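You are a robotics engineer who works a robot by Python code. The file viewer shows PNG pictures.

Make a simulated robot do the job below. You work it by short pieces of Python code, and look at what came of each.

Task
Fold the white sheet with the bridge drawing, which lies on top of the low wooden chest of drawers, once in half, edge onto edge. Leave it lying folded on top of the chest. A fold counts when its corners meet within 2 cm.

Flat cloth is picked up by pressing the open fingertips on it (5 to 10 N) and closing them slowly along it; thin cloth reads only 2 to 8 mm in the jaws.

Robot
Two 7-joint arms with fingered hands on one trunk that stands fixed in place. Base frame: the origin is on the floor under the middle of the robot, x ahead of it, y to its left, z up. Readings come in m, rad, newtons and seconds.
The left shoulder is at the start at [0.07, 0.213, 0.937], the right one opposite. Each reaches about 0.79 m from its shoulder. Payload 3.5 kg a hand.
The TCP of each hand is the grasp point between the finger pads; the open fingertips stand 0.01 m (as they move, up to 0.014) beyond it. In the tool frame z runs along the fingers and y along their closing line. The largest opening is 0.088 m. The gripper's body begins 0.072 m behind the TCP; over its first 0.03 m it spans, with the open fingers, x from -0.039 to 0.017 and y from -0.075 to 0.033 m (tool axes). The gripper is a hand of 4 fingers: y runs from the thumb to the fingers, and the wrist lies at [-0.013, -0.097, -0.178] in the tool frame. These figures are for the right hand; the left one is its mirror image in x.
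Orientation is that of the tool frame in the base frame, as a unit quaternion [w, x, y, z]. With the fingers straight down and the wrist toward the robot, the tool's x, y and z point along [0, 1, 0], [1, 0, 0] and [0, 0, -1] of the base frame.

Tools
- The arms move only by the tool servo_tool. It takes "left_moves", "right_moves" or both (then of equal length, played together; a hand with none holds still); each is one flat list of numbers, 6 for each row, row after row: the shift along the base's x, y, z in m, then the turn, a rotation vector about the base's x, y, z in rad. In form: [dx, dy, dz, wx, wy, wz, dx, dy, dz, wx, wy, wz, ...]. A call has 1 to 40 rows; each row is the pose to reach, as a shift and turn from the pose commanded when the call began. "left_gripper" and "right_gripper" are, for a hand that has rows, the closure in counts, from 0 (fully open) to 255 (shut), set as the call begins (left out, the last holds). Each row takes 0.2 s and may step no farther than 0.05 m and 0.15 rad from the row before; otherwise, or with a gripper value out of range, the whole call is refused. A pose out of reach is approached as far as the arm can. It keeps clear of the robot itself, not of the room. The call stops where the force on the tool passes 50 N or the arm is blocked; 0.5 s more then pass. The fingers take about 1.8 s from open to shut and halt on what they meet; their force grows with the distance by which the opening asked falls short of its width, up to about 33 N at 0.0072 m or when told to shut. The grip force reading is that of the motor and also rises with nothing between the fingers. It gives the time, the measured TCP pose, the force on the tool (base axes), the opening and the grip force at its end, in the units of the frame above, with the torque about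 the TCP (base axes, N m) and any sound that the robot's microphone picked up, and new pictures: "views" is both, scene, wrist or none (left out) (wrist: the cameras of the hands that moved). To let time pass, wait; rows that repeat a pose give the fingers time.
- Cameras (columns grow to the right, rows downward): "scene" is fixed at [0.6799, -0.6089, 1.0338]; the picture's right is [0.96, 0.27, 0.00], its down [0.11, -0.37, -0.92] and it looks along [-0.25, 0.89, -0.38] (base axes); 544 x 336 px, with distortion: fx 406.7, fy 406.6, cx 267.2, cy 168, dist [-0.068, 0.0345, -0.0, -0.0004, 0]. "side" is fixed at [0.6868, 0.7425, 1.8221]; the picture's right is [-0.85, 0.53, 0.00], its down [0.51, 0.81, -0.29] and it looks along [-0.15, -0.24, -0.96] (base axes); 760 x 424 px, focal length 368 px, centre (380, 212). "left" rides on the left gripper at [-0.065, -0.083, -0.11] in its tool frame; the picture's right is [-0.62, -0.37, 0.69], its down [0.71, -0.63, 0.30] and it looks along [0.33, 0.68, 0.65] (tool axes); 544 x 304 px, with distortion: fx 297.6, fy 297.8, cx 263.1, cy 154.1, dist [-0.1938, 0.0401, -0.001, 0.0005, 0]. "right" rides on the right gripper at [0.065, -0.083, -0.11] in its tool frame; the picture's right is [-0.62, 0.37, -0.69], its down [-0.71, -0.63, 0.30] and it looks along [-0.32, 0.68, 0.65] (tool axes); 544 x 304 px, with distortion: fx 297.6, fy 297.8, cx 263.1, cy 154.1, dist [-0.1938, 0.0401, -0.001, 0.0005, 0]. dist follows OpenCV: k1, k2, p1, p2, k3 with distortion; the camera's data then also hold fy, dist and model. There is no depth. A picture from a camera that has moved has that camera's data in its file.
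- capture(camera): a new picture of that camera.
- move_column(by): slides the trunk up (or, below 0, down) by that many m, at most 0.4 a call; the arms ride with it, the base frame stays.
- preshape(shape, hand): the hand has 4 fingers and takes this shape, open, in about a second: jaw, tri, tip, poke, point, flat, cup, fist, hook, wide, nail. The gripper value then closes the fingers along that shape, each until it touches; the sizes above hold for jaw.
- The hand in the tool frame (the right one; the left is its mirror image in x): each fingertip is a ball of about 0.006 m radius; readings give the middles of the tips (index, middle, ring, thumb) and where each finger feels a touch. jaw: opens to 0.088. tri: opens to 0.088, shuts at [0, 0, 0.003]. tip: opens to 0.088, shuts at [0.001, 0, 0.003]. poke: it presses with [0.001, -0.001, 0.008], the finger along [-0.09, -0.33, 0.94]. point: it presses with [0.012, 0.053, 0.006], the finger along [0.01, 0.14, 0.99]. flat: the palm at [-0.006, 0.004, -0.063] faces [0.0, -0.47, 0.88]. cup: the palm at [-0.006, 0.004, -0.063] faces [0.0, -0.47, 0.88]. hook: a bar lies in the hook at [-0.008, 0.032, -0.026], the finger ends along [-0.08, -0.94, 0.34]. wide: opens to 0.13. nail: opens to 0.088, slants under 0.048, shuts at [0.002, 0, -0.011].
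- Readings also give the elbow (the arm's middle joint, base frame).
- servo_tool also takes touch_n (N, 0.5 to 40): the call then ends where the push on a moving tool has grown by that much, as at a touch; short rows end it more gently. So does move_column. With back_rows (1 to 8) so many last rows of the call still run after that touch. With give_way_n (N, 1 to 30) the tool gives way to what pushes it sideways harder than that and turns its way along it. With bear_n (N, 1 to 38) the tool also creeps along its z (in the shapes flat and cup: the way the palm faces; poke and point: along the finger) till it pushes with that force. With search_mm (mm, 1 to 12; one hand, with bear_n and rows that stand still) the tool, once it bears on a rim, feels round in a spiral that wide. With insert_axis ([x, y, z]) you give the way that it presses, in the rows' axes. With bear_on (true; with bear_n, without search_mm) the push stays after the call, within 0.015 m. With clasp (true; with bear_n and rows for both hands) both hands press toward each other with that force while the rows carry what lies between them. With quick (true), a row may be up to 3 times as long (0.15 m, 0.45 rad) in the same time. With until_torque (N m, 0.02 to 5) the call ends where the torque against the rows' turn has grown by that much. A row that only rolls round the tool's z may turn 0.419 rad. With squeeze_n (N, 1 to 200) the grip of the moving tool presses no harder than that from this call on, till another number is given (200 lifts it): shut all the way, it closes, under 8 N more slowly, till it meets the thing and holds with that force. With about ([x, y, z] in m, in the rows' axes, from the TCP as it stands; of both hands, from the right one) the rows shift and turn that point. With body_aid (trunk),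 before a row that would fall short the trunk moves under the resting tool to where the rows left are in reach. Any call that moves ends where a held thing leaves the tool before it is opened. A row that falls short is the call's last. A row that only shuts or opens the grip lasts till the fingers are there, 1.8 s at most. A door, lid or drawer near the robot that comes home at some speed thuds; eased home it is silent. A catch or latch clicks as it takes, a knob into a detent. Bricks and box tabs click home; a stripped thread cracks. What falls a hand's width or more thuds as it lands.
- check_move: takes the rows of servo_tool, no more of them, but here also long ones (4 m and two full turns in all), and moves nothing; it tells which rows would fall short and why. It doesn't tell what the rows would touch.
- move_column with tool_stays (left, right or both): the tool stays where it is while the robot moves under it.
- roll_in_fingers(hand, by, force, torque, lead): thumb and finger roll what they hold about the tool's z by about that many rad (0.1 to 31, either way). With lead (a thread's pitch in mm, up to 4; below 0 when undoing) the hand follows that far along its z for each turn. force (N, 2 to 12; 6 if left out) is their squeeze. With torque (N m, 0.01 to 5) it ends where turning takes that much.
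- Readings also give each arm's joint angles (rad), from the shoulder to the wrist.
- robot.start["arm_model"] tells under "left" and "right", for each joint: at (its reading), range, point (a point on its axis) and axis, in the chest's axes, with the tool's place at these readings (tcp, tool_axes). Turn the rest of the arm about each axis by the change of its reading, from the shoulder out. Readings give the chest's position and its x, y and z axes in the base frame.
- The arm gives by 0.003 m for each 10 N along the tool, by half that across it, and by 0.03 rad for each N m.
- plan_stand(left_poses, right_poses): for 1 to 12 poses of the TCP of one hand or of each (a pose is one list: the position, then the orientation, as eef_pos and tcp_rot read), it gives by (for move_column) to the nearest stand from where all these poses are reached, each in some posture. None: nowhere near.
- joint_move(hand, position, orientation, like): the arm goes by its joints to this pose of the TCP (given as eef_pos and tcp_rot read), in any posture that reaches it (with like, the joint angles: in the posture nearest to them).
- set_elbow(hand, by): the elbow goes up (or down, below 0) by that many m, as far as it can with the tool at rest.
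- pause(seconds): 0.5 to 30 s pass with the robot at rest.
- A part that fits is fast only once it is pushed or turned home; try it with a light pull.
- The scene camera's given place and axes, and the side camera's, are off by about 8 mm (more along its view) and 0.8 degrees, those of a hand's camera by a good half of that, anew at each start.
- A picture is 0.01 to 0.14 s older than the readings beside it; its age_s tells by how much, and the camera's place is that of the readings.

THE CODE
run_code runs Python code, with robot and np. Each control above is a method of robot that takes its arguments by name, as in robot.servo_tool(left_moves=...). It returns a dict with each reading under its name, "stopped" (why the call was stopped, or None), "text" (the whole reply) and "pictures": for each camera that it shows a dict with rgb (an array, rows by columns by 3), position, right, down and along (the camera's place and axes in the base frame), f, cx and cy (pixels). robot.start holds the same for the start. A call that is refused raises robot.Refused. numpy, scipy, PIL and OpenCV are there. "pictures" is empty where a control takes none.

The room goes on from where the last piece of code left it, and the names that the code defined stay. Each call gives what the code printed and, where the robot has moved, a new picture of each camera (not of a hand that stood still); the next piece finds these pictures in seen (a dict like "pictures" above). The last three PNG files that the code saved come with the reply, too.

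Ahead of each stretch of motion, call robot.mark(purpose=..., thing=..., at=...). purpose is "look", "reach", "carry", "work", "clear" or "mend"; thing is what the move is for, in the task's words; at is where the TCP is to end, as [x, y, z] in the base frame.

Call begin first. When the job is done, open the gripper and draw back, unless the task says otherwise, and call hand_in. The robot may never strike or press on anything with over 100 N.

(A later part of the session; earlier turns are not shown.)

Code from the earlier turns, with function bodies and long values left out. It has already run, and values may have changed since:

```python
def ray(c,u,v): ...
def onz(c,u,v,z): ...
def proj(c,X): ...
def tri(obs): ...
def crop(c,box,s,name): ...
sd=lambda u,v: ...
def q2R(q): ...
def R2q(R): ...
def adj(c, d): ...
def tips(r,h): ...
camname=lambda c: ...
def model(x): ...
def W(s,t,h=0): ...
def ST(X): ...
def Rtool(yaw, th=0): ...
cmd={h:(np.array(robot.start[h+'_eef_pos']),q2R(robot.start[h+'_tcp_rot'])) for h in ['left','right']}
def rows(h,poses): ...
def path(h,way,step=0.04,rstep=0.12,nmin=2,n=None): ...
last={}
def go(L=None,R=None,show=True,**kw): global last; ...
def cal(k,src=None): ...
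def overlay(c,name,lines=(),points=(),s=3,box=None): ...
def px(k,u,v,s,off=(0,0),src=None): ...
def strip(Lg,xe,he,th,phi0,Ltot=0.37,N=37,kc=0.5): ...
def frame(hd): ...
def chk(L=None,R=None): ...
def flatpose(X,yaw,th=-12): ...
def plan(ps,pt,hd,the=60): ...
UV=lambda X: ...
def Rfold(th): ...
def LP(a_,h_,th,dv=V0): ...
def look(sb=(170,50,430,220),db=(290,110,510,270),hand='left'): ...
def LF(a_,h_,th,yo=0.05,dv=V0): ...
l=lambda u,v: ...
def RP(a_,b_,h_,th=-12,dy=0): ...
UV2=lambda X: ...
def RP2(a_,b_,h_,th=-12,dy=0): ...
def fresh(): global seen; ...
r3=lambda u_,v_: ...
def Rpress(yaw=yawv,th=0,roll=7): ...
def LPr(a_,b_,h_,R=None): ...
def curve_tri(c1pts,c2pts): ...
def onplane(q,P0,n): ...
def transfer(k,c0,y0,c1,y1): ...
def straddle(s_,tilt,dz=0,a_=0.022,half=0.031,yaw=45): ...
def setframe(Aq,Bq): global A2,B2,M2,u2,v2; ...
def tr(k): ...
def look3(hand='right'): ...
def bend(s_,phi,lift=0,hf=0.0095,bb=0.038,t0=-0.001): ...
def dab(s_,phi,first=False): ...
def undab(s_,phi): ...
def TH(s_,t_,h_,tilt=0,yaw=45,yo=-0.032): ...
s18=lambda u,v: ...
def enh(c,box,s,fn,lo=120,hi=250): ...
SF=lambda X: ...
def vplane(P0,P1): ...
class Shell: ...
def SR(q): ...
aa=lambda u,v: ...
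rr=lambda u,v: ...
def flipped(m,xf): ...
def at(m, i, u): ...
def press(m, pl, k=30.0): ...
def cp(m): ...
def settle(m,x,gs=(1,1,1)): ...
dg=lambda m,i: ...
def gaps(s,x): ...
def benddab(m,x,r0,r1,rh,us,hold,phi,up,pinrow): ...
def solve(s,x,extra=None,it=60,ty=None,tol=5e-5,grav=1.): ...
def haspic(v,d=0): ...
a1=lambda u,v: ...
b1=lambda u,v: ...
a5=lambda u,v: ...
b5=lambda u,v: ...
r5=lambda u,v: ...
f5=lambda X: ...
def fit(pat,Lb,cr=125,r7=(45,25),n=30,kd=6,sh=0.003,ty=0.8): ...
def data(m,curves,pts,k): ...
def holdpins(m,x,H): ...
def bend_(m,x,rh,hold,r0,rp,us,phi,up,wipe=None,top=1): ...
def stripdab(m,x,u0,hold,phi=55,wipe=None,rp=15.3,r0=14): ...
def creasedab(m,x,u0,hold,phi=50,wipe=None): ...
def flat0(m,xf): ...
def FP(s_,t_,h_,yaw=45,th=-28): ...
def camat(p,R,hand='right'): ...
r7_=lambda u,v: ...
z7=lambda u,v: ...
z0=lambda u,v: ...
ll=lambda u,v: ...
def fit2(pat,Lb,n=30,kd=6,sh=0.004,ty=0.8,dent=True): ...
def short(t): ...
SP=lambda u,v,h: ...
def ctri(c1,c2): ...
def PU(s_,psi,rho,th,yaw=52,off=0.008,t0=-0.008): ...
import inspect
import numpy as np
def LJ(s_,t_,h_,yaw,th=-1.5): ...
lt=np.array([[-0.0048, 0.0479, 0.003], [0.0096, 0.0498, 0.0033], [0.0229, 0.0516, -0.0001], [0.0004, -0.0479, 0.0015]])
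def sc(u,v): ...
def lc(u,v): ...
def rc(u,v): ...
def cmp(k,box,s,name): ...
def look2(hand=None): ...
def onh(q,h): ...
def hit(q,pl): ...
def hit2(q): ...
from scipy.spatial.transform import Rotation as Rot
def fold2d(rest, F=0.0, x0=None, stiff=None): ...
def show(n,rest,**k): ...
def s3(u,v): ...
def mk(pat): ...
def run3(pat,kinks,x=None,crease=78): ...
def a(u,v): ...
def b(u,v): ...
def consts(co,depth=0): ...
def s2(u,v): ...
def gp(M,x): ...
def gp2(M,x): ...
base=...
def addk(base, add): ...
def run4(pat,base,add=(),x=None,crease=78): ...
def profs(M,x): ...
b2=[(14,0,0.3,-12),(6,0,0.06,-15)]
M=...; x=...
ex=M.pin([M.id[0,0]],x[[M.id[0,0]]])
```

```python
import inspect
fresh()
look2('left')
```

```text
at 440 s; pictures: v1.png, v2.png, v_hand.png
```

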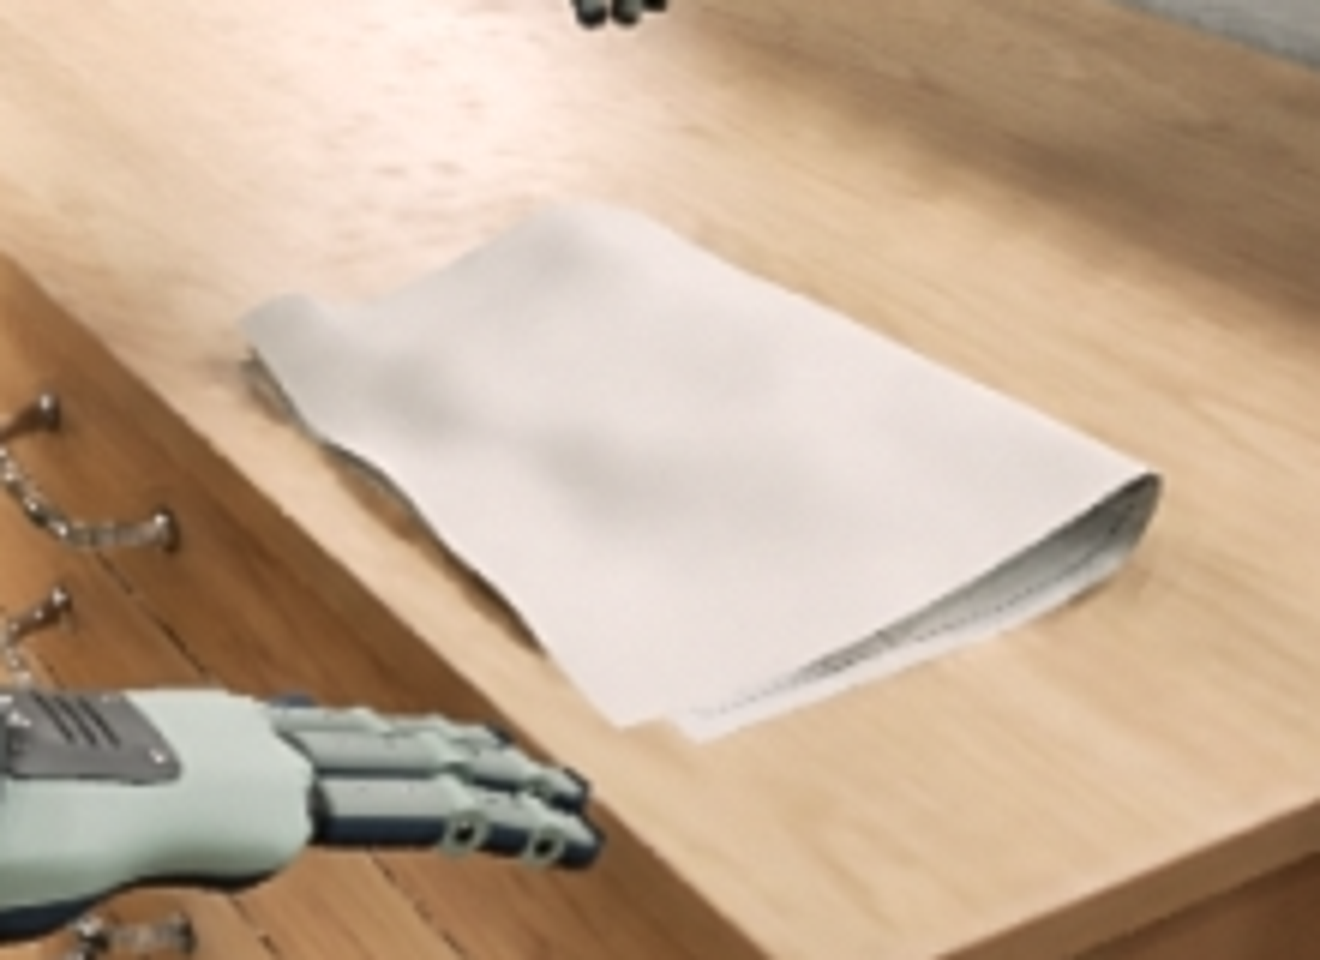

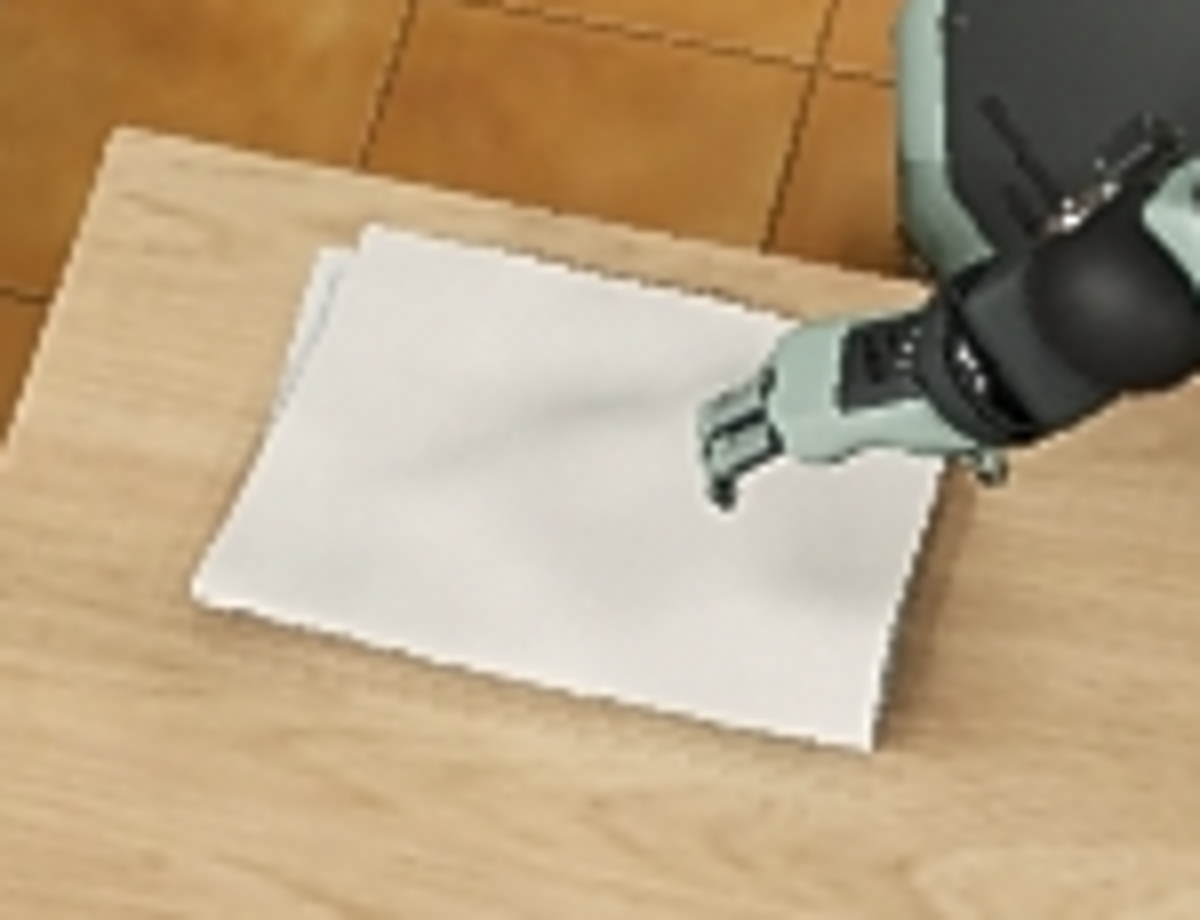

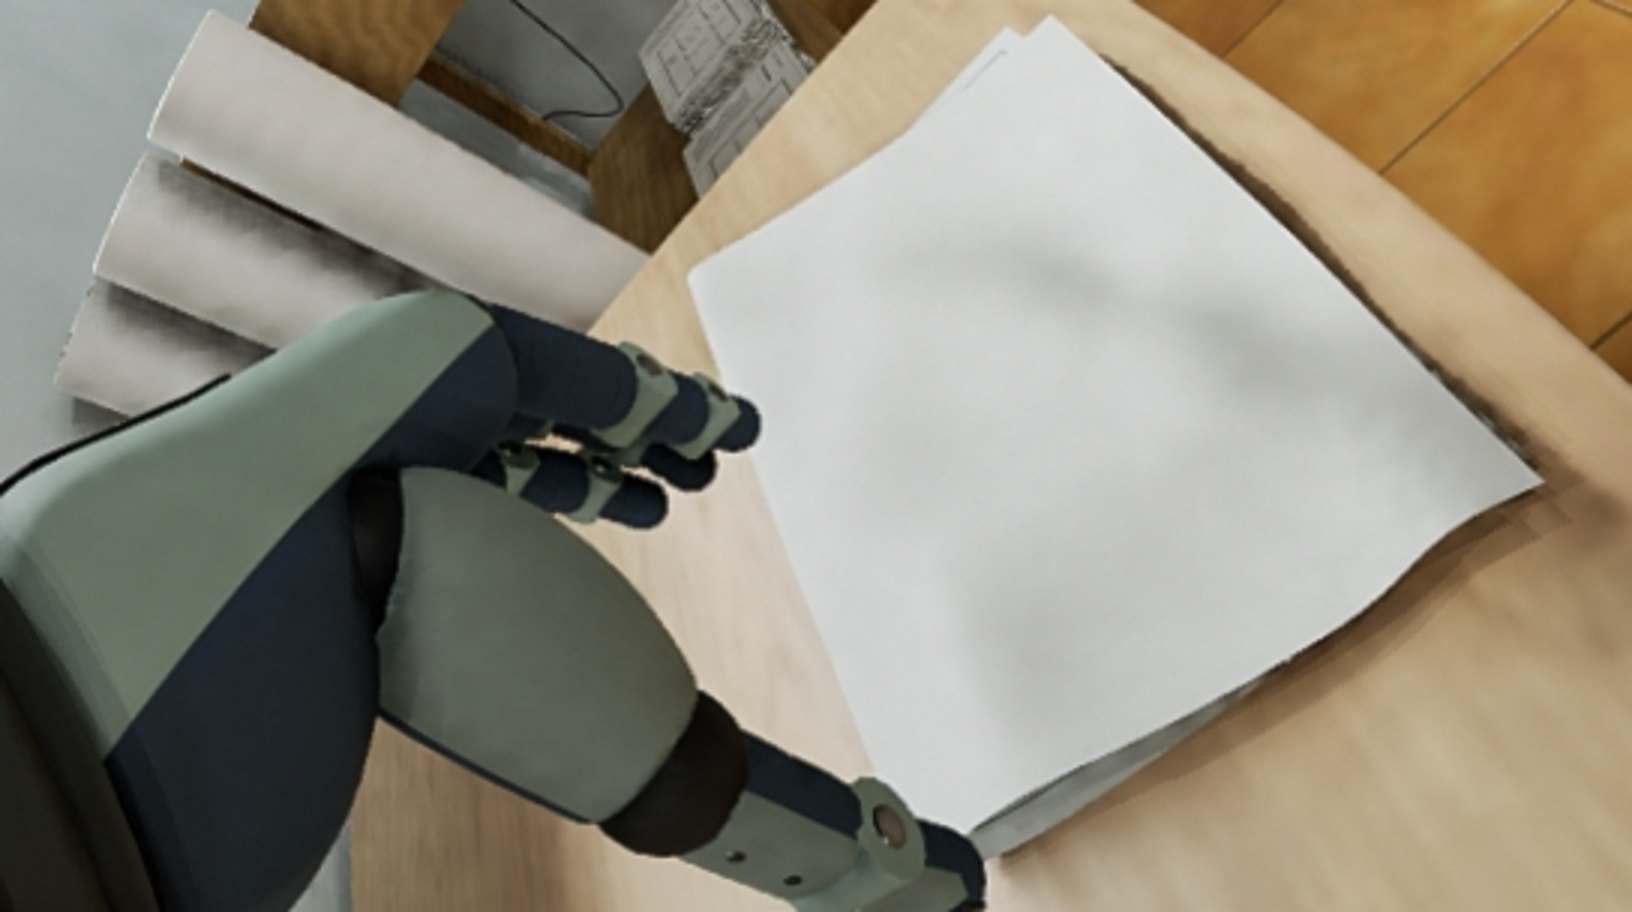

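```python
import time,copy
base=[(7,0,0.3,20),(9,0,0.15,-15),(14,0,0.3,-12),(6,0,0.06,-15)]
t0_=time.time()
M0,x0=run4('u1',base,[],crease=80);print(gp2(M0,x0));profs(M0,x0);print(time.time()-t0_)
def zcap(M,vs,z,k=5.):
    ix=np.array([[v] for v in vs]);G=np.array([[[0,0,-1.]] for v in vs]);return (M.mat(ix,G),-np.full(len(vs),z),k,True)
def shear_sim(js,deltas,rowp=11,cap=0.007):
    M=copy.copy(M0);M.t0=M0.t0.copy();M.ty=np.radians(100);I=M.id;x=x0.copy()
    low=[I[0,0],I[0,-1],I[2,0]];P0=x[low].copy()
    # press
    vs=[I[rowp,j] for j in js]
    for z in (0.015,0.008,0.0028):
        x=M.solve(x,extra=lambda y:[M.pin(low,P0,(0,1)),zcap(M,vs,z),zcap(M,[I[rowp-1,j] for j in js],z+cap-0.0028+ (z-0.0028)*0.6)],it=40);M.yield_(x)
    e2=x[I[4,0]]-x[I[0,0]];e2[2]=0;e2/=np.linalg.norm(e2)
    d0=(x[I[rowp,js[0]]]-x[I[16-rowp,js[0]]])@e2
    print('pressed: shear',round(d0*1e3,1),gp2(M,x));P=x[vs].copy();out=[]
    for d in deltas:
        T_=P+e2*(d-d0)
        x=M.solve(x,extra=lambda y:[M.pin(low,P0,(0,1)),M.pin(vs,T_),zcap(M,[I[rowp-1,j] for j in js],cap)],it=40);M.yield_(x)
        th=np.degrees(M.ang(x))
        print('d %.0f'%(d*1e3),'r9',th[M.row(9)].round().astype(int),'r8',th[M.row(8)].round().astype(int)[[0,5,10]],'r10',th[M.row(10)].round().astype(int)[[0,5,10]],'h9 %.0f'%(x[I[9,0],2]*1e3))
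        out.append((d,M.t0.copy(),x.copy()))
    return out
t0_=time.time()
o1=shear_sim([1],np.arange(0.005,0.056,0.005));print(time.time()-t0_)
```

```text
C  17.6 -16.7  1.4 =24.3 | D  16.7   6.0  1.4 =17.8 | top 39
      B angles 5..13 [  8  13  55 113   1   6   1  -2  -3] crease h 39 t 188  top 39
      A angles 5..13 [  0   0  31 116  26  16   9   3  -1] crease h 14 t 206  top 33
0.6738004684448242
pressed: shear -12.9 C  15.3 -14.4  3.4 =21.3 | D  14.8   6.2  2.1 =16.2 | top 34
d 5 r9 [ 6  9 11 13 14 16 19 21 22 23 23] r8 [132 116 109] r10 [-4 14 16] h9 16
d 10 r9 [10 12 14 15 15 17 20 22 23 23 23] r8 [133 116 109] r10 [-3 15 16] h9 16
d 15 r9 [14 15 16 16 17 18 21 22 23 23 23] r8 [134 116 108] r10 [-3 15 16] h9 16
d 20 r9 [20 19 19 18 18 19 21 23 23 23 23] r8 [135 116 108] r10 [-2 16 16] h9 17
d 25 r9 [27 24 22 20 19 20 22 23 23 23 23] r8 [134 116 108] r10 [-2 17 17] h9 18
d 30 r9 [35 30 25 23 21 21 23 24 24 23 23] r8 [132 116 107] r10 [-2 18 17] h9 20
d 35 r9 [44 36 30 25 23 22 24 24 24 24 23] r8 [129 116 107] r10 [-2 20 17] h9 22
d 40 r9 [53 42 34 28 25 24 24 25 24 24 23] r8 [125 115 107] r10 [-1 21 17] h9 23
d 45 r9 [63 49 39 31 27 25 25 25 25 24 23] r8 [121 115 107] r10 [ 0 23 18] h9 25
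d 50 r9 [71 56 43 34 29 26 26 26 25 24 22] r8 [116 114 106] r10 [ 1 24 18] h9 26
d 55 r9 [79 62 47 37 31 28 27 26 25 24 22] r8 [112 113 106] r10 [ 4 26 18] h9 27
2.236600399017334
at 440 s; pictures: none, as the robot has not moved
```

```python
def shear_sim(js,deltas,rowp=11,cap=0.007,K=200.,verbose=True):
    M=copy.copy(M0);M.t0=M0.t0.copy();M.ty=np.radians(100);M.kc=100.;M.ks=600.;I=M.id;x=x0.copy()
    low=[I[0,0],I[0,-1],I[2,0]];P0=x[low].copy()
    vs=[I[rowp,j] for j in js]
    for z in (0.015,0.008,0.0028):
        x=M.solve(x,extra=lambda y:[M.pin(low,P0,(0,1),K),zcap(M,vs,z,K),zcap(M,[I[rowp-1,j] for j in js],z+cap-0.0028+ (z-0.0028)*0.6,K)],it=60);M.yield_(x)
    e2=x[I[4,0]]-x[I[0,0]];e2[2]=0;e2/=np.linalg.norm(e2)
    d0=(x[I[rowp,js[0]]]-x[I[16-rowp,js[0]]])@e2
    print('pressed: shear',round(d0*1e3,1),gp2(M,x));P=x[vs].copy();P[:,2]=0.0028;out=[]
    for d in deltas:
        T_=P+e2*(d-d0)
        for rep in range(2):
            x=M.solve(x,extra=lambda y:[M.pin(low,P0,(0,1),K),M.pin(vs,T_,k=K),zcap(M,[I[rowp-1,j] for j in js],cap,K)],it=60);M.yield_(x)
        th=np.degrees(M.ang(x))
        if verbose: print('d %.0f (%.0f)'%(d*1e3,(x[I[rowp,js[0]]]-x[I[16-rowp,js[0]]])@e2*1e3),'r9',th[M.row(9)].round().astype(int),'r8',th[M.row(8)].round().astype(int)[[0,5,10]],'r7',th[M.row(7)].round().astype(int)[[0,5,10]],'r10',th[M.row(10)].round().astype(int)[[0,5,10]],'h9 %.0f'%(x[I[9,0],2]*1e3))
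        out.append((d,M.t0.copy(),x.copy()))
    return out
def relax(t0,x=None):
    M=copy.copy(M0);M.t0=t0.copy();x=x0.copy() if x is None else x.copy()
    for k in range(6): x=M.solve(x,it=80,tol=1e-5)
    return M,x
t0_=time.time()
for js in ([1],[1,5]):
    o1=shear_sim(js,np.arange(0.005,0.066,0.005))
    for d,t0,x in o1[5::1]:
        M,xx=relax(t0);dd=np.degrees(t0-M0.t0);print(round(d*1e3),gp2(M,xx),'set9',dd[M.row(9)].round().astype(int)[:7],'other max',np.abs(np.delete(dd,M.row(9))).max().round())
print(time.time()-t0_)
```

```text
pressed: shear -11.0 C  13.4 -12.4  4.0 =18.7 | D  13.0   5.3  4.8 =14.8 | top 35
d 5 (4) r9 [40 38 32 28 25 24 25 25 24 23 23] r8 [135 114 102] r7 [24 25 26] r10 [-22  19  19] h9 16
d 10 (9) r9 [58 52 42 35 30 27 26 26 25 24 22] r8 [131 113 101] r7 [17 22 26] r10 [-30  21  19] h9 19
d 15 (14) r9 [74 65 51 41 34 30 28 26 25 23 22] r8 [126 111 100] r7 [12 19 25] r10 [-36  23  20] h9 21
d 20 (18) r9 [87 77 59 47 38 32 29 27 25 23 21] r8 [120 109  99] r7 [ 7 16 25] r10 [-40  25  20] h9 22
d 25 (23) r9 [99 88 67 53 42 35 31 28 25 23 21] r8 [113 107  98] r7 [ 3 14 24] r10 [-44  27  20] h9 23
d 30 (28) r9 [109  99  75  59  46  37  32  28  25  22  20] r8 [105 105  98] r7 [ 2 12 24] r10 [-50  29  20] h9 24
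d 35 (33) r9 [119 108  83  65  50  40  33  28  25  22  19] r8 [ 95 102  98] r7 [ 1 11 25] r10 [-55  30  19] h9 26
d 40 (38) r9 [128 117  91  71  55  43  34  29  24  21  18] r8 [84 99 97] r7 [ 1  9 25] r10 [-57  32  19] h9 27
d 45 (44) r9 [134 117  92  72  55  42  34  28  24  20  17] r8 [66 96 95] r7 [ 1  9 27] r10 [-52  36  20] h9 26
d 50 (48) r9 [143 126 100  78  59  44  33  26  21  17  14] r8 [48 89 90] r7 [ 1  8 28] r10 [-43  37  18] h9 24
d 55 (52) r9 [151 132 106  82  61  45  32  24  18  13  10] r8 [32 82 85] r7 [ 1  8 27] r10 [-30  37  17] h9 20
d 60 (55) r9 [161 136 110  85  63  45  31  21  15  10   7] r8 [18 74 80] r7 [ 0  8 24] r10 [-8 38 16] h9 12
d 65 (59) r9 [161 137 112  88  66  46  30  19  12   7   4] r8 [ 3 62 74] r7 [-1  6 18] r10 [19 40 16] h9 1
30 C  15.7 -14.5  1.4 =21.4 | D  15.0   5.8  1.5 =16.2 | top 37 set9 [24 14  0  0  0  0  0] other max 0.0
35 C  14.7 -13.3  1.4 =19.8 | D  14.1   5.7  1.5 =15.3 | top 38 set9 [34 23  0  0  0  0  0] other max 0.0
40 C  13.3 -11.6  1.4 =17.7 | D  12.9   5.5  1.5 =14.1 | top 39 set9 [43 32  6  0  0  0  0] other max 0.0
45 C  12.8 -11.1  1.4 =17.0 | D  12.5   5.4  1.5 =13.7 | top 39 set9 [49 32  7  0  0  0  0] other max 0.0
50 C  11.4  -9.3  1.4 =14.8 | D  11.2   5.2  1.5 =12.4 | top 39 set9 [58 41 15  0  0  0  0] other max 0.0
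55 C  10.2  -7.8  1.5 =12.9 | D  10.0   5.1  1.5 =11.3 | top 40 set9 [66 47 21  0  0  0  0] other max 0.0
60 C   9.0  -6.3  1.5 =11.1 | D   8.9   4.9  1.6 =10.3 | top 40 set9 [76 51 25  0  0  0  0] other max 0.0
65 C   8.7  -5.8  1.5 =10.5 | D   8.6   4.9  1.6 =10.0 | top 40 set9 [76 52 27  3  0  0  0] other max 0.0
pressed: shear -13.7 C  14.1 -14.9  6.3 =21.5 | D  13.5   3.7  6.7 =15.5 | top 30
d 5 (3) r9 [37 38 43 52 64 57 50 45 41 38 36] r8 [136 128 110] r7 [22  6 11] r10 [-17  -8  24] h9 17
d 10 (8) r9 [57 56 58 67 79 71 60 52 46 42 38] r8 [130 121 108] r7 [16  2  8] r10 [-24 -10  28] h9 20
d 15 (13) r9 [73 72 73 82 93 83 70 60 51 44 39] r8 [123 112 104] r7 [12  1  7] r10 [-31 -13  31] h9 23
d 20 (18) r9 [ 88  87  87  96 106  95  79  67  56  47  39] r8 [116 102 100] r7 [10  1  7] r10 [-37 -17  34] h9 25
d 25 (23) r9 [102 102 103 110 118 107  88  73  59  48  38] r8 [109  91  97] r7 [7 0 7] r10 [-42 -19  36] h9 26
d 30 (28) r9 [114 114 115 121 128 117  97  78  62  49  36] r8 [101  79  93] r7 [5 0 8] r10 [-45 -19  37] h9 27
d 35 (34) r9 [125 123 122 129 138 126 104  83  64  47  33] r8 [93 64 88] r7 [ 3 -1 11] r10 [-45 -16  35] h9 28
d 40 (39) r9 [134 132 129 134 144 127 102  79  58  41  27] r8 [80 53 83] r7 [ 3 -1 15] r10 [-44   6  35] h9 28
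d 45 (43) r9 [141 137 135 139 151 132 105  80  58  39  25] r8 [67 41 79] r7 [ 2 -1 17] r10 [-39   9  33] h9 27
d 50 (47) r9 [146 140 138 142 156 135 107  81  58  40  24] r8 [54 33 75] r7 [ 2 -1 16] r10 [-35  11  33] h9 25
d 55 (50) r9 [151 143 140 143 160 136 108  83  60  41  25] r8 [42 27 72] r7 [ 2 -1 14] r10 [-31  12  35] h9 24
d 60 (53) r9 [154 144 139 142 161 136 111  86  64  44  28] r8 [31 21 68] r7 [ 4 -1 11] r10 [-35  16  38] h9 26
d 65 (55) r9 [160 147 142 144 155 136 116  96  75  55  37] r8 [17 10 59] r7 [ 2 -2  8] r10 [-14  43  47] h9 18
30 C  10.6  -6.6  1.5 =12.6 | D  10.3   7.3  1.7 =12.7 | top 36 set9 [29 29 30 36 43 32  0] other max 0.0
35 C   8.4  -3.4  1.5 = 9.2 | D   8.2   7.6  1.8 =11.3 | top 36 set9 [40 38 37 44 53 41  4] other max 0.0
40 C   6.6  -0.9  1.5 = 6.8 | D   6.5   7.5  1.8 =10.1 | top 36 set9 [49 47 44 49 59 42  4] other max 0.0
45 C   5.1   1.3  1.5 = 5.5 | D   5.0   7.6  1.9 = 9.3 | top 36 set9 [56 52 50 54 66 47  5] other max 0.0
50 C   4.1   2.8  1.5 = 5.2 | D   4.0   7.7  1.9 = 8.9 | top 36 set9 [61 55 53 57 71 50  7] other max 0.0
55 C   3.3   3.9  1.5 = 5.4 | D   3.3   7.7  2.0 = 8.6 | top 36 set9 [66 58 55 58 75 51  8] other max 0.0
60 C   2.9   4.5  1.5 = 5.5 | D   2.9   7.7  2.0 = 8.5 | top 36 set9 [69 59 55 58 76 51 11] other max 0.0
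65 C   2.0   5.7  1.5 = 6.2 | D   2.0   7.7  2.0 = 8.2 | top 36 set9 [75 62 57 59 76 51 16] other max 0.0
23.727962493896484
at 440 s; pictures: none, as the robot has not moved
```

```python
rt=np.array(last['right_fingertips']) if 'right_fingertips' in last else None
print(rt)
print(np.round(ST(tips(last,'right')),4)); print(np.round(ST(tips(last,'left')),4))
print(np.round(ST(cmd['left'][0]),4),np.round(ST(cmd['right'][0]),4))
def FI(s_,t_,h_,yaw=45,th=-15,roll=0,k=0):
    R=Rtool(yaw,th);y=np.array([np.cos(np.radians(yaw)),np.sin(np.radians(yaw)),0])
    R=Rot.from_rotvec(y*np.radians(roll)).as_matrix()@R
    return (W(s_,t_,h_)-R@rt[k],R)
for th in (-10,-15,-20):
  for roll in (-12,-6,0,6):
    p,R=FI(0.117,0.052,0.007,45,th,roll,0)
    print(th,roll,np.round(ST(p+rt@R.T),4).tolist())
p,R=LJ(0.195,0.160,0.012,-49);print(np.round(ST(p+lt@R.T),4))
look2('right')
```

```text
[[ 0.0101  0.0832 -0.022 ]
 [-0.009   0.0886 -0.0167]
 [-0.0271  0.0824 -0.0203]
 [ 0.0344  0.0471 -0.0395]]
[[ 0.0319 -0.0815  0.0828]
 [ 0.013  -0.0746  0.079 ]
 [-0.0052 -0.0813  0.0809]
 [ 0.0557 -0.1212  0.0906]]
[[0.3511 0.1533 0.1441]
 [0.3511 0.1671 0.1448]
 [0.3509 0.1812 0.1479]
 [0.4489 0.1466 0.1442]]
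[0.3994 0.1523 0.1463] [ 0.0221 -0.1572  0.0405]
-10 -12 [[0.117, 0.052, 0.007], [0.0974, 0.0582, 0.0068], [0.0802, 0.0515, 0.013], [0.143, 0.0134, 0.0127]]
-10 -6 [[0.117, 0.052, 0.007], [0.0976, 0.0582, 0.0047], [0.0798, 0.0515, 0.0091], [0.1423, 0.0134, 0.0154]]
-10 0 [[0.117, 0.052, 0.007], [0.0979, 0.0582, 0.0027], [0.0798, 0.0515, 0.0052], [0.1413, 0.0134, 0.018]]
-10 6 [[0.117, 0.052, 0.007], [0.0985, 0.0582, 0.0007], [0.0802, 0.0515, 0.0013], [0.14, 0.0134, 0.0204]]
-15 -12 [[0.117, 0.052, 0.007], [0.0975, 0.0586, 0.0073], [0.0802, 0.0517, 0.0129], [0.1423, 0.0126, 0.0093]]
-15 -6 [[0.117, 0.052, 0.007], [0.0976, 0.0586, 0.0053], [0.0798, 0.0517, 0.009], [0.142, 0.0126, 0.012]]
-15 0 [[0.117, 0.052, 0.007], [0.0979, 0.0586, 0.0033], [0.0798, 0.0517, 0.0052], [0.1413, 0.0126, 0.0146]]
-15 6 [[0.117, 0.052, 0.007], [0.0984, 0.0586, 0.0013], [0.0802, 0.0517, 0.0013], [0.1404, 0.0126, 0.0171]]
-20 -12 [[0.117, 0.052, 0.007], [0.0977, 0.0589, 0.0079], [0.0802, 0.0518, 0.0129], [0.1416, 0.0121, 0.006]]
-20 -6 [[0.117, 0.052, 0.007], [0.0977, 0.0589, 0.0059], [0.0798, 0.0518, 0.009], [0.1416, 0.0121, 0.0085]]
-20 0 [[0.117, 0.052, 0.007], [0.0979, 0.0589, 0.0039], [0.0798, 0.0518, 0.0051], [0.1413, 0.0121, 0.0111]]
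-20 6 [[0.117, 0.052, 0.007], [0.0983, 0.0589, 0.0019], [0.0802, 0.0518, 0.0013], [0.1407, 0.0121, 0.0136]]
[[0.1475 0.1519 0.0103]
 [0.1446 0.1661 0.01  ]
 [0.1419 0.1792 0.0135]
 [0.2427 0.1637 0.0092]]
at 440 s; pictures: v1.png, v2.png, v_hand.png
```

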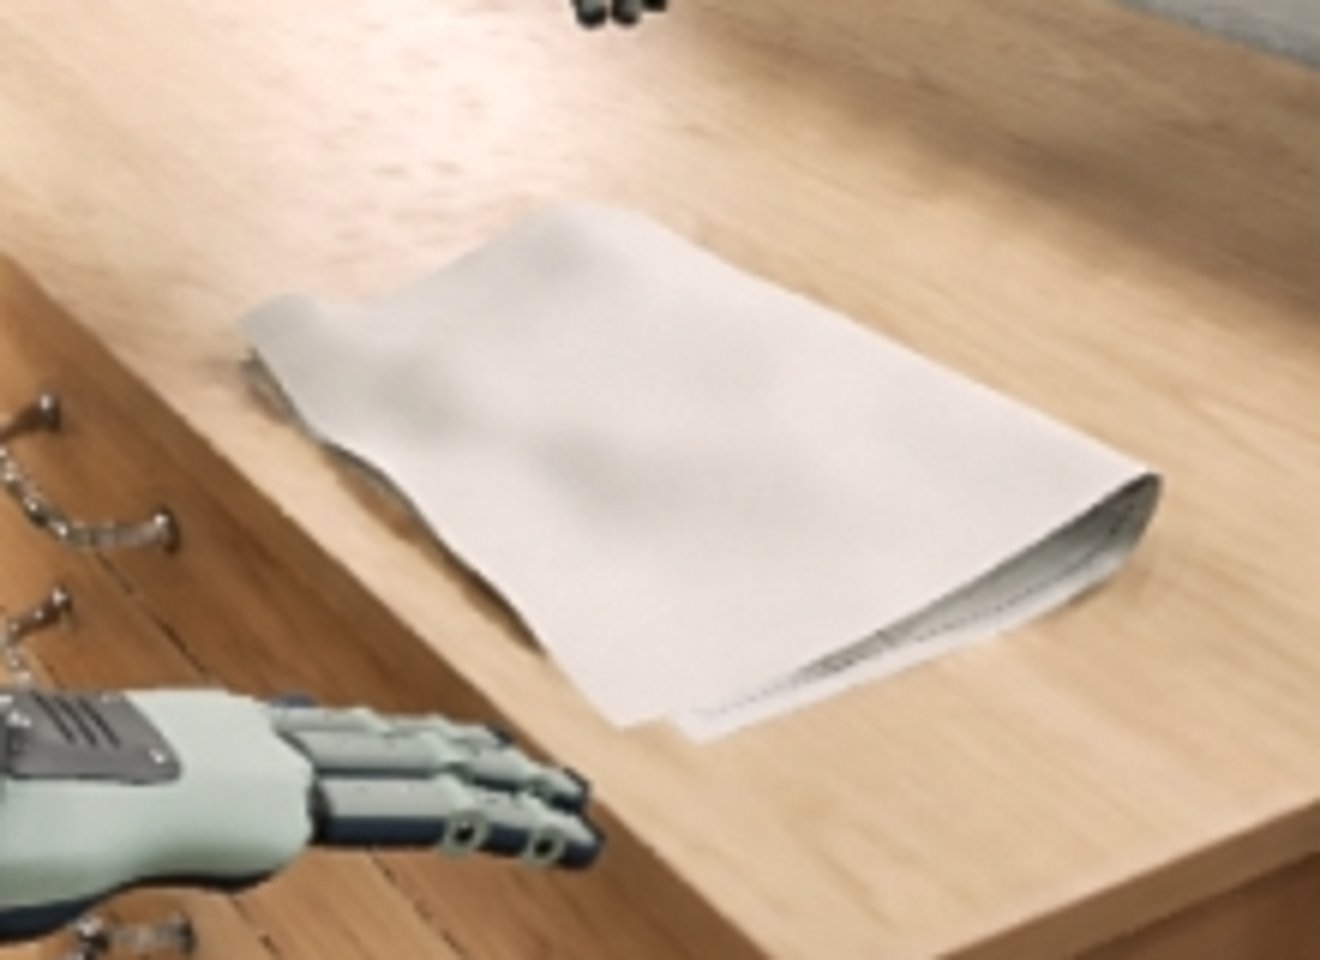

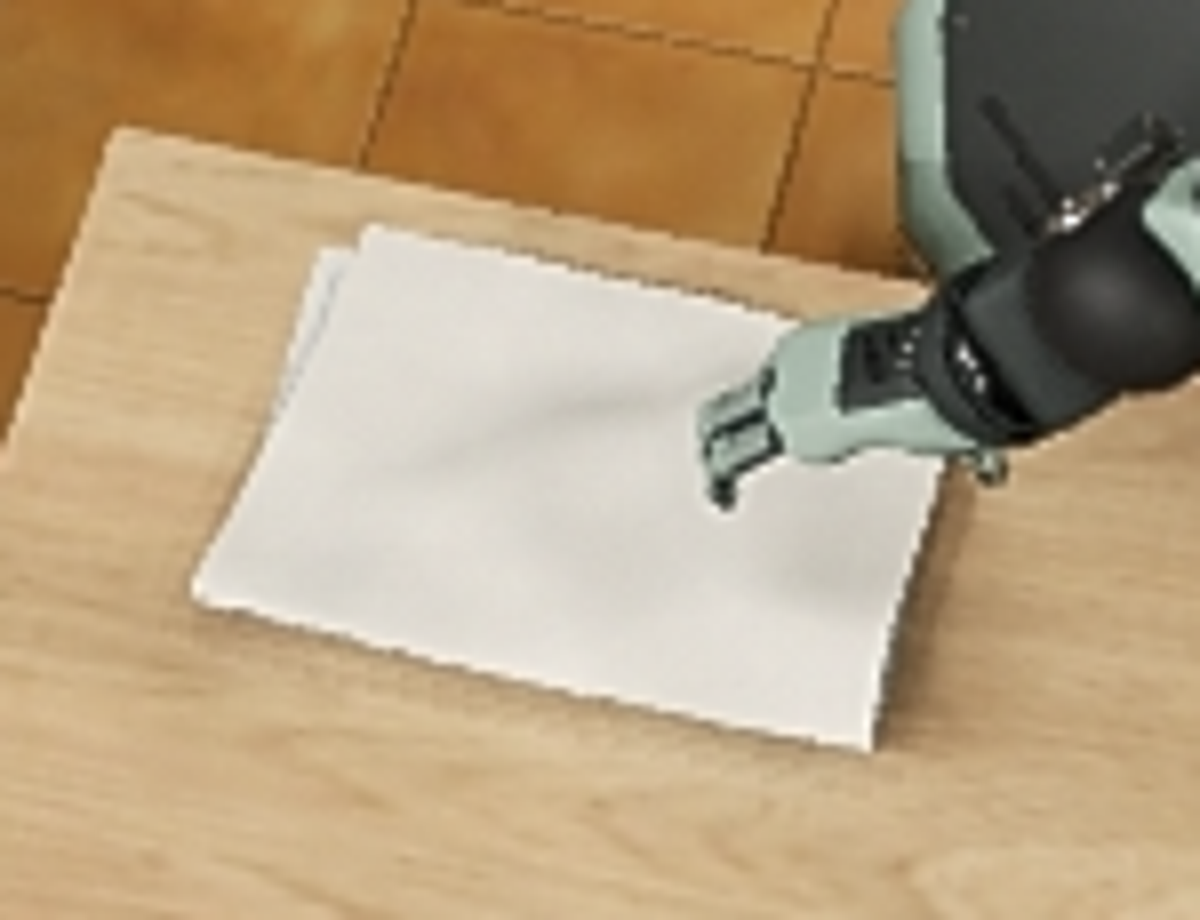

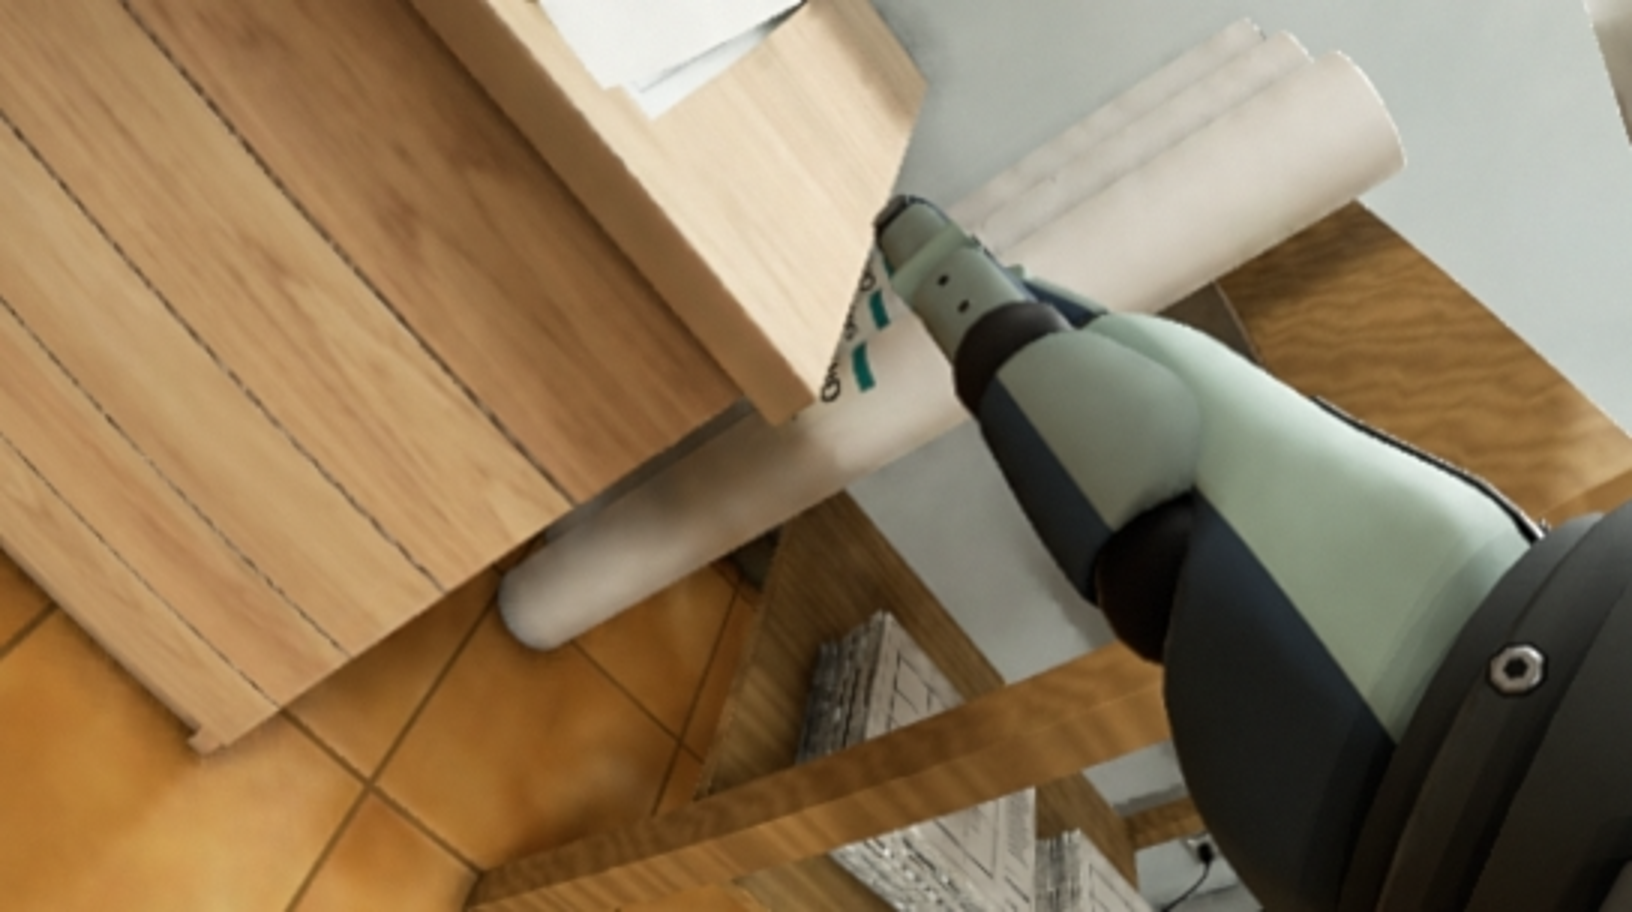

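```python
TH='white sheet with the bridge drawing'
pr=FI(0.1185,0.053,0.011,45,-10,3,1)
pl=LJ(0.196,0.160,0.043,-49)
Rw=[FI(0.105,0.035,0.04,45,-11,2,1),pr]
Lw=[LJ(0.23,0.158,0.075,-47),pl]
Rp=path('right',Rw,n=10);Lp=path('left',Lw,n=10)
c=chk(L=Lp,R=Rp);print(c);assert 'every row' in c
full=Lp+[LJ(0.196,0.160,0.011,-49),LJ(0.196,0.19,0.011,-49),LJ(0.196,0.222,0.011,-49)]
c=chk(L=full,R=Rp+[pr]*3);print(c);assert 'every row' in c
robot.mark(purpose='mend',thing=TH,at=[float(v) for v in pl[0]])
r=go(L=Lp,R=Rp,show=False);print(r['stopped'],np.round(ST(tips(r,'right')),4),np.round(ST(tips(r,'left')),4))
fresh();look2('right')
```

```text
every row is in reach
every row is in reach
None [[0.1339 0.0442 0.0182]
 [0.115  0.0503 0.0129]
 [0.0968 0.0436 0.0144]
 [0.1577 0.0057 0.0305]] [[0.1488 0.1504 0.044 ]
 [0.1463 0.1639 0.0446]
 [0.1435 0.1778 0.0477]
 [0.2462 0.1616 0.0449]]
at 446 s; pictures: scene, right, left, side, v1.png, v2.png, v_hand.png
```

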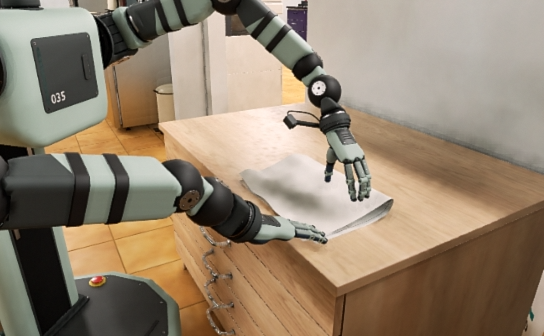

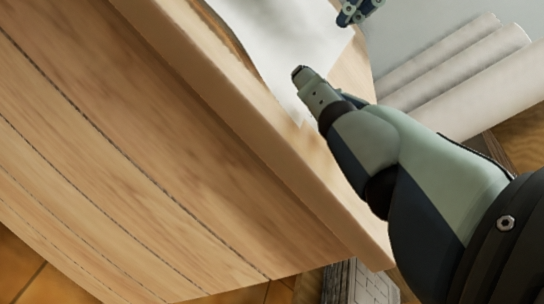

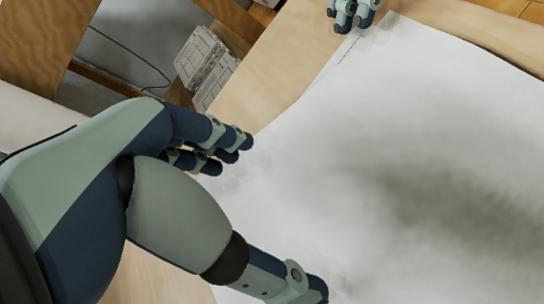

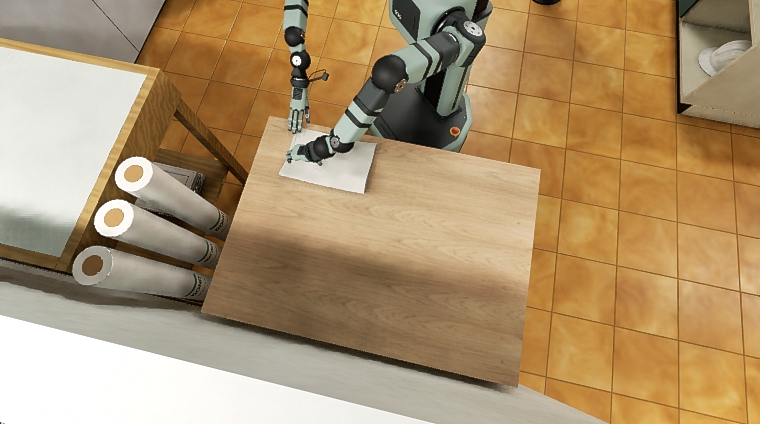

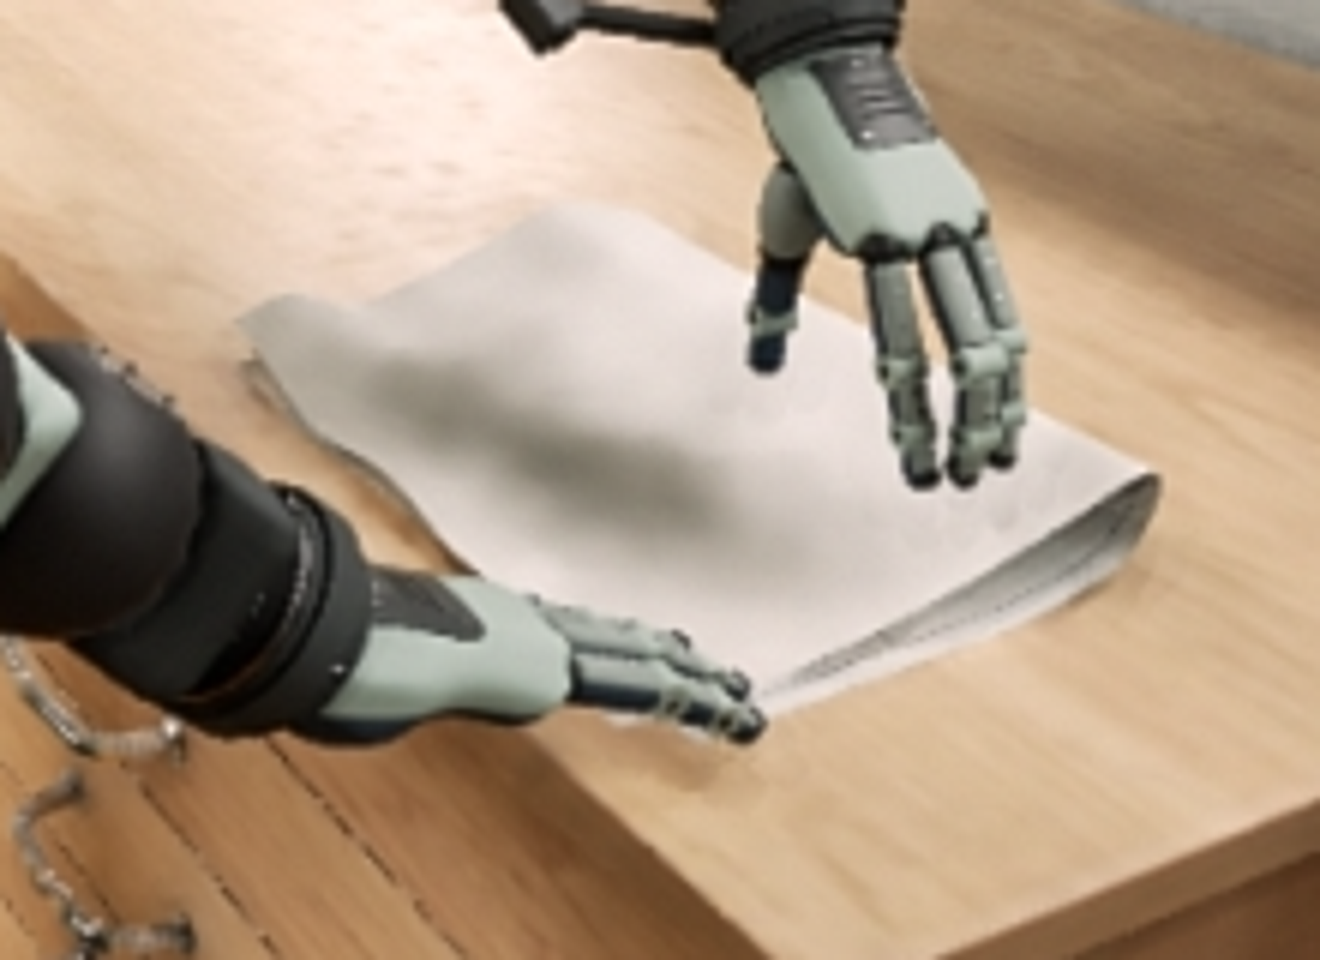

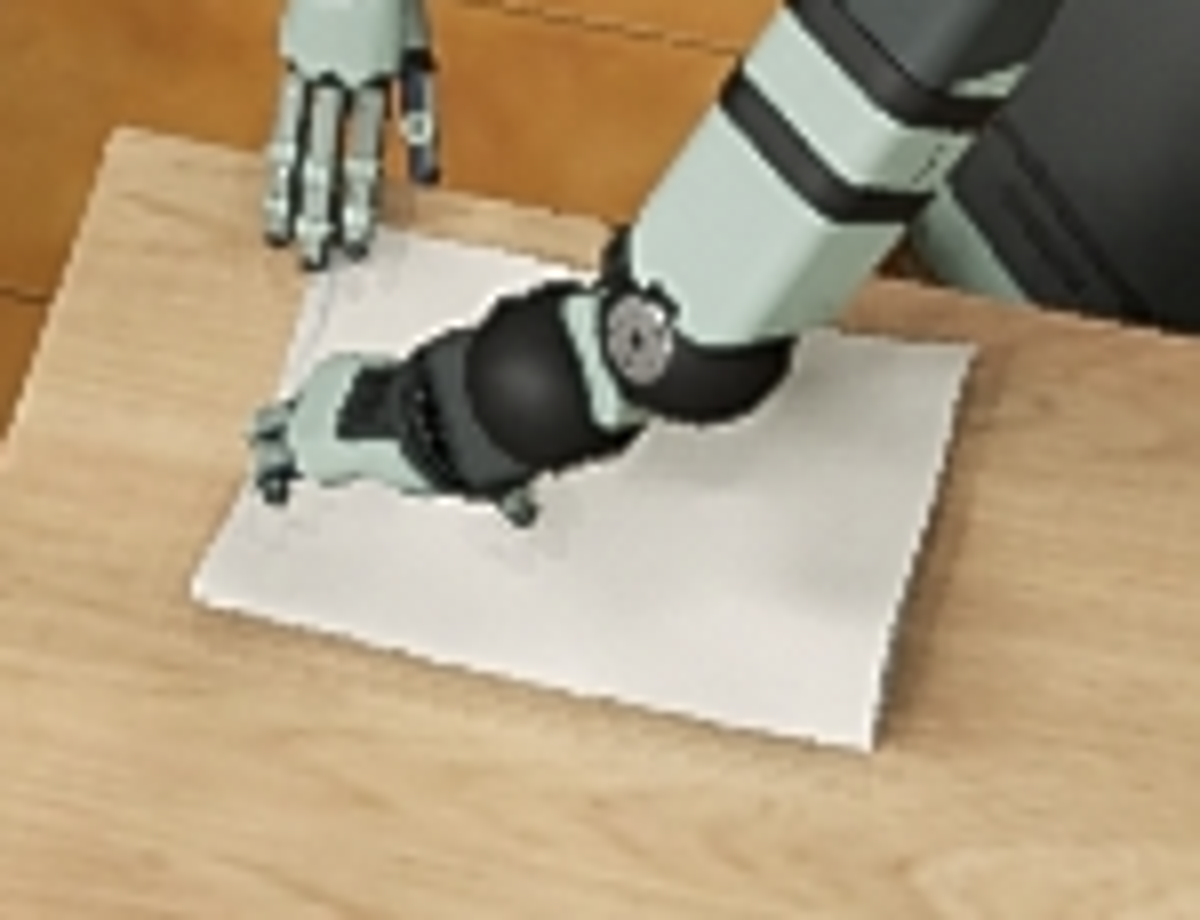

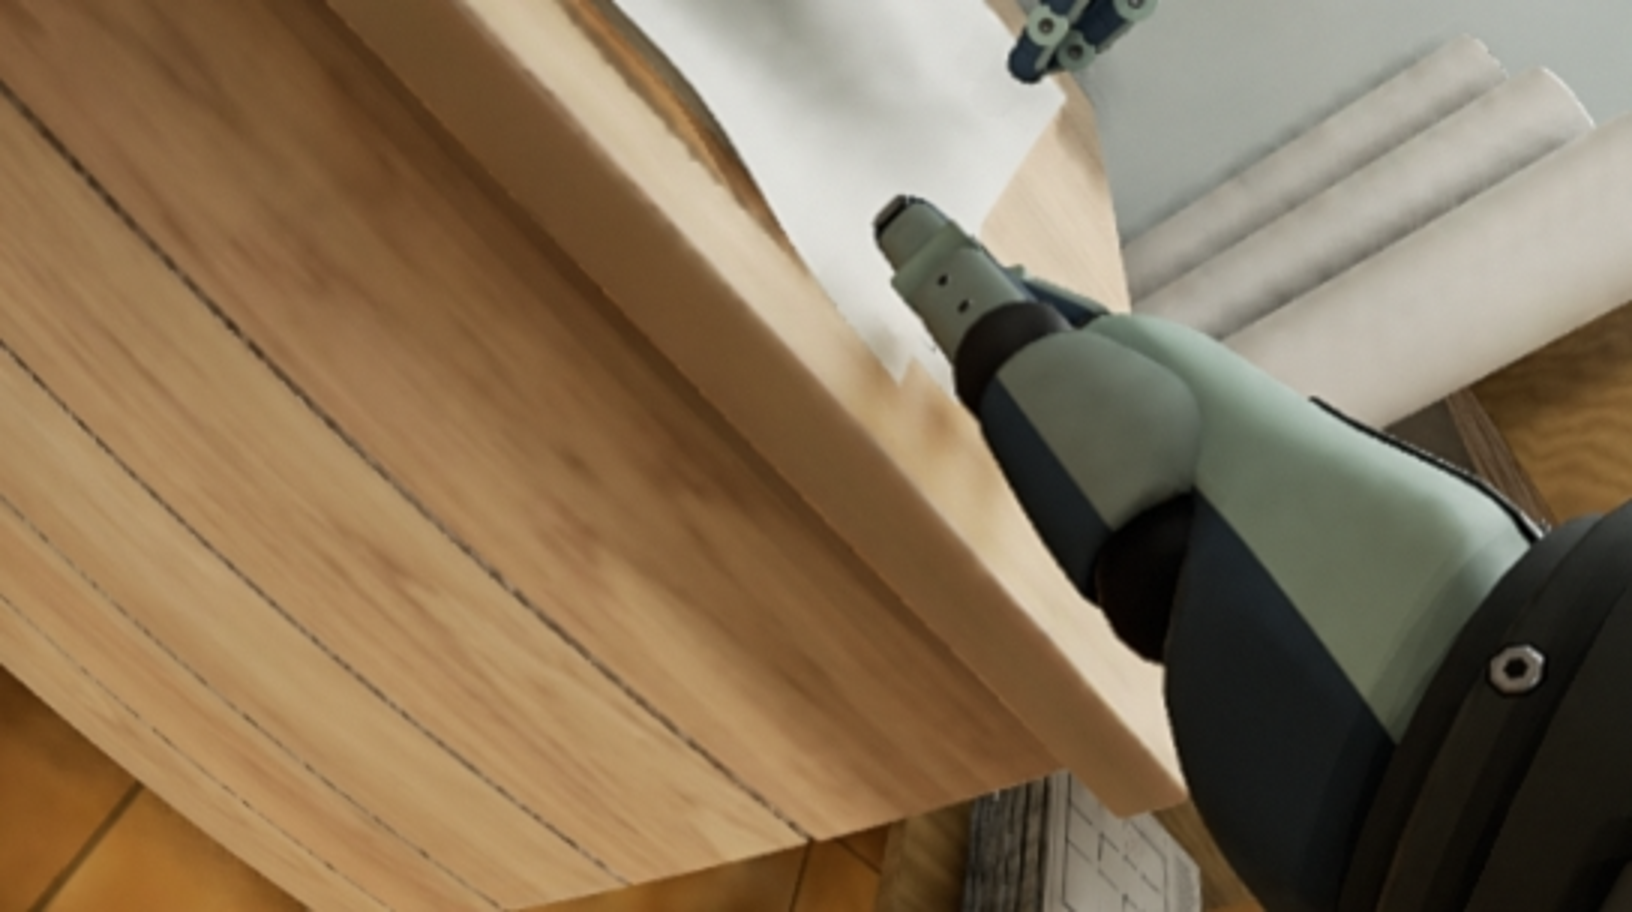

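```python
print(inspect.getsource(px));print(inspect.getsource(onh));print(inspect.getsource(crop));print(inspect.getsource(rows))
crop(seen['left'],(290,0,430,90),10,'v_hand.png')
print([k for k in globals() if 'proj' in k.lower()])
```

```text
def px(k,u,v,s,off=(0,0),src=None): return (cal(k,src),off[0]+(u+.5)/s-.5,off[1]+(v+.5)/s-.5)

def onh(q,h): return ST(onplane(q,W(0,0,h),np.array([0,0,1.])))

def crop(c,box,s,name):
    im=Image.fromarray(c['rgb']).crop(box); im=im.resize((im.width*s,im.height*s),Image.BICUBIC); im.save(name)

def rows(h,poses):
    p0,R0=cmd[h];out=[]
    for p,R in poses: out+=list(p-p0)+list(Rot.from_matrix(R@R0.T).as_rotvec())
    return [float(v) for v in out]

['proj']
at 446 s; pictures: v_hand.png
```

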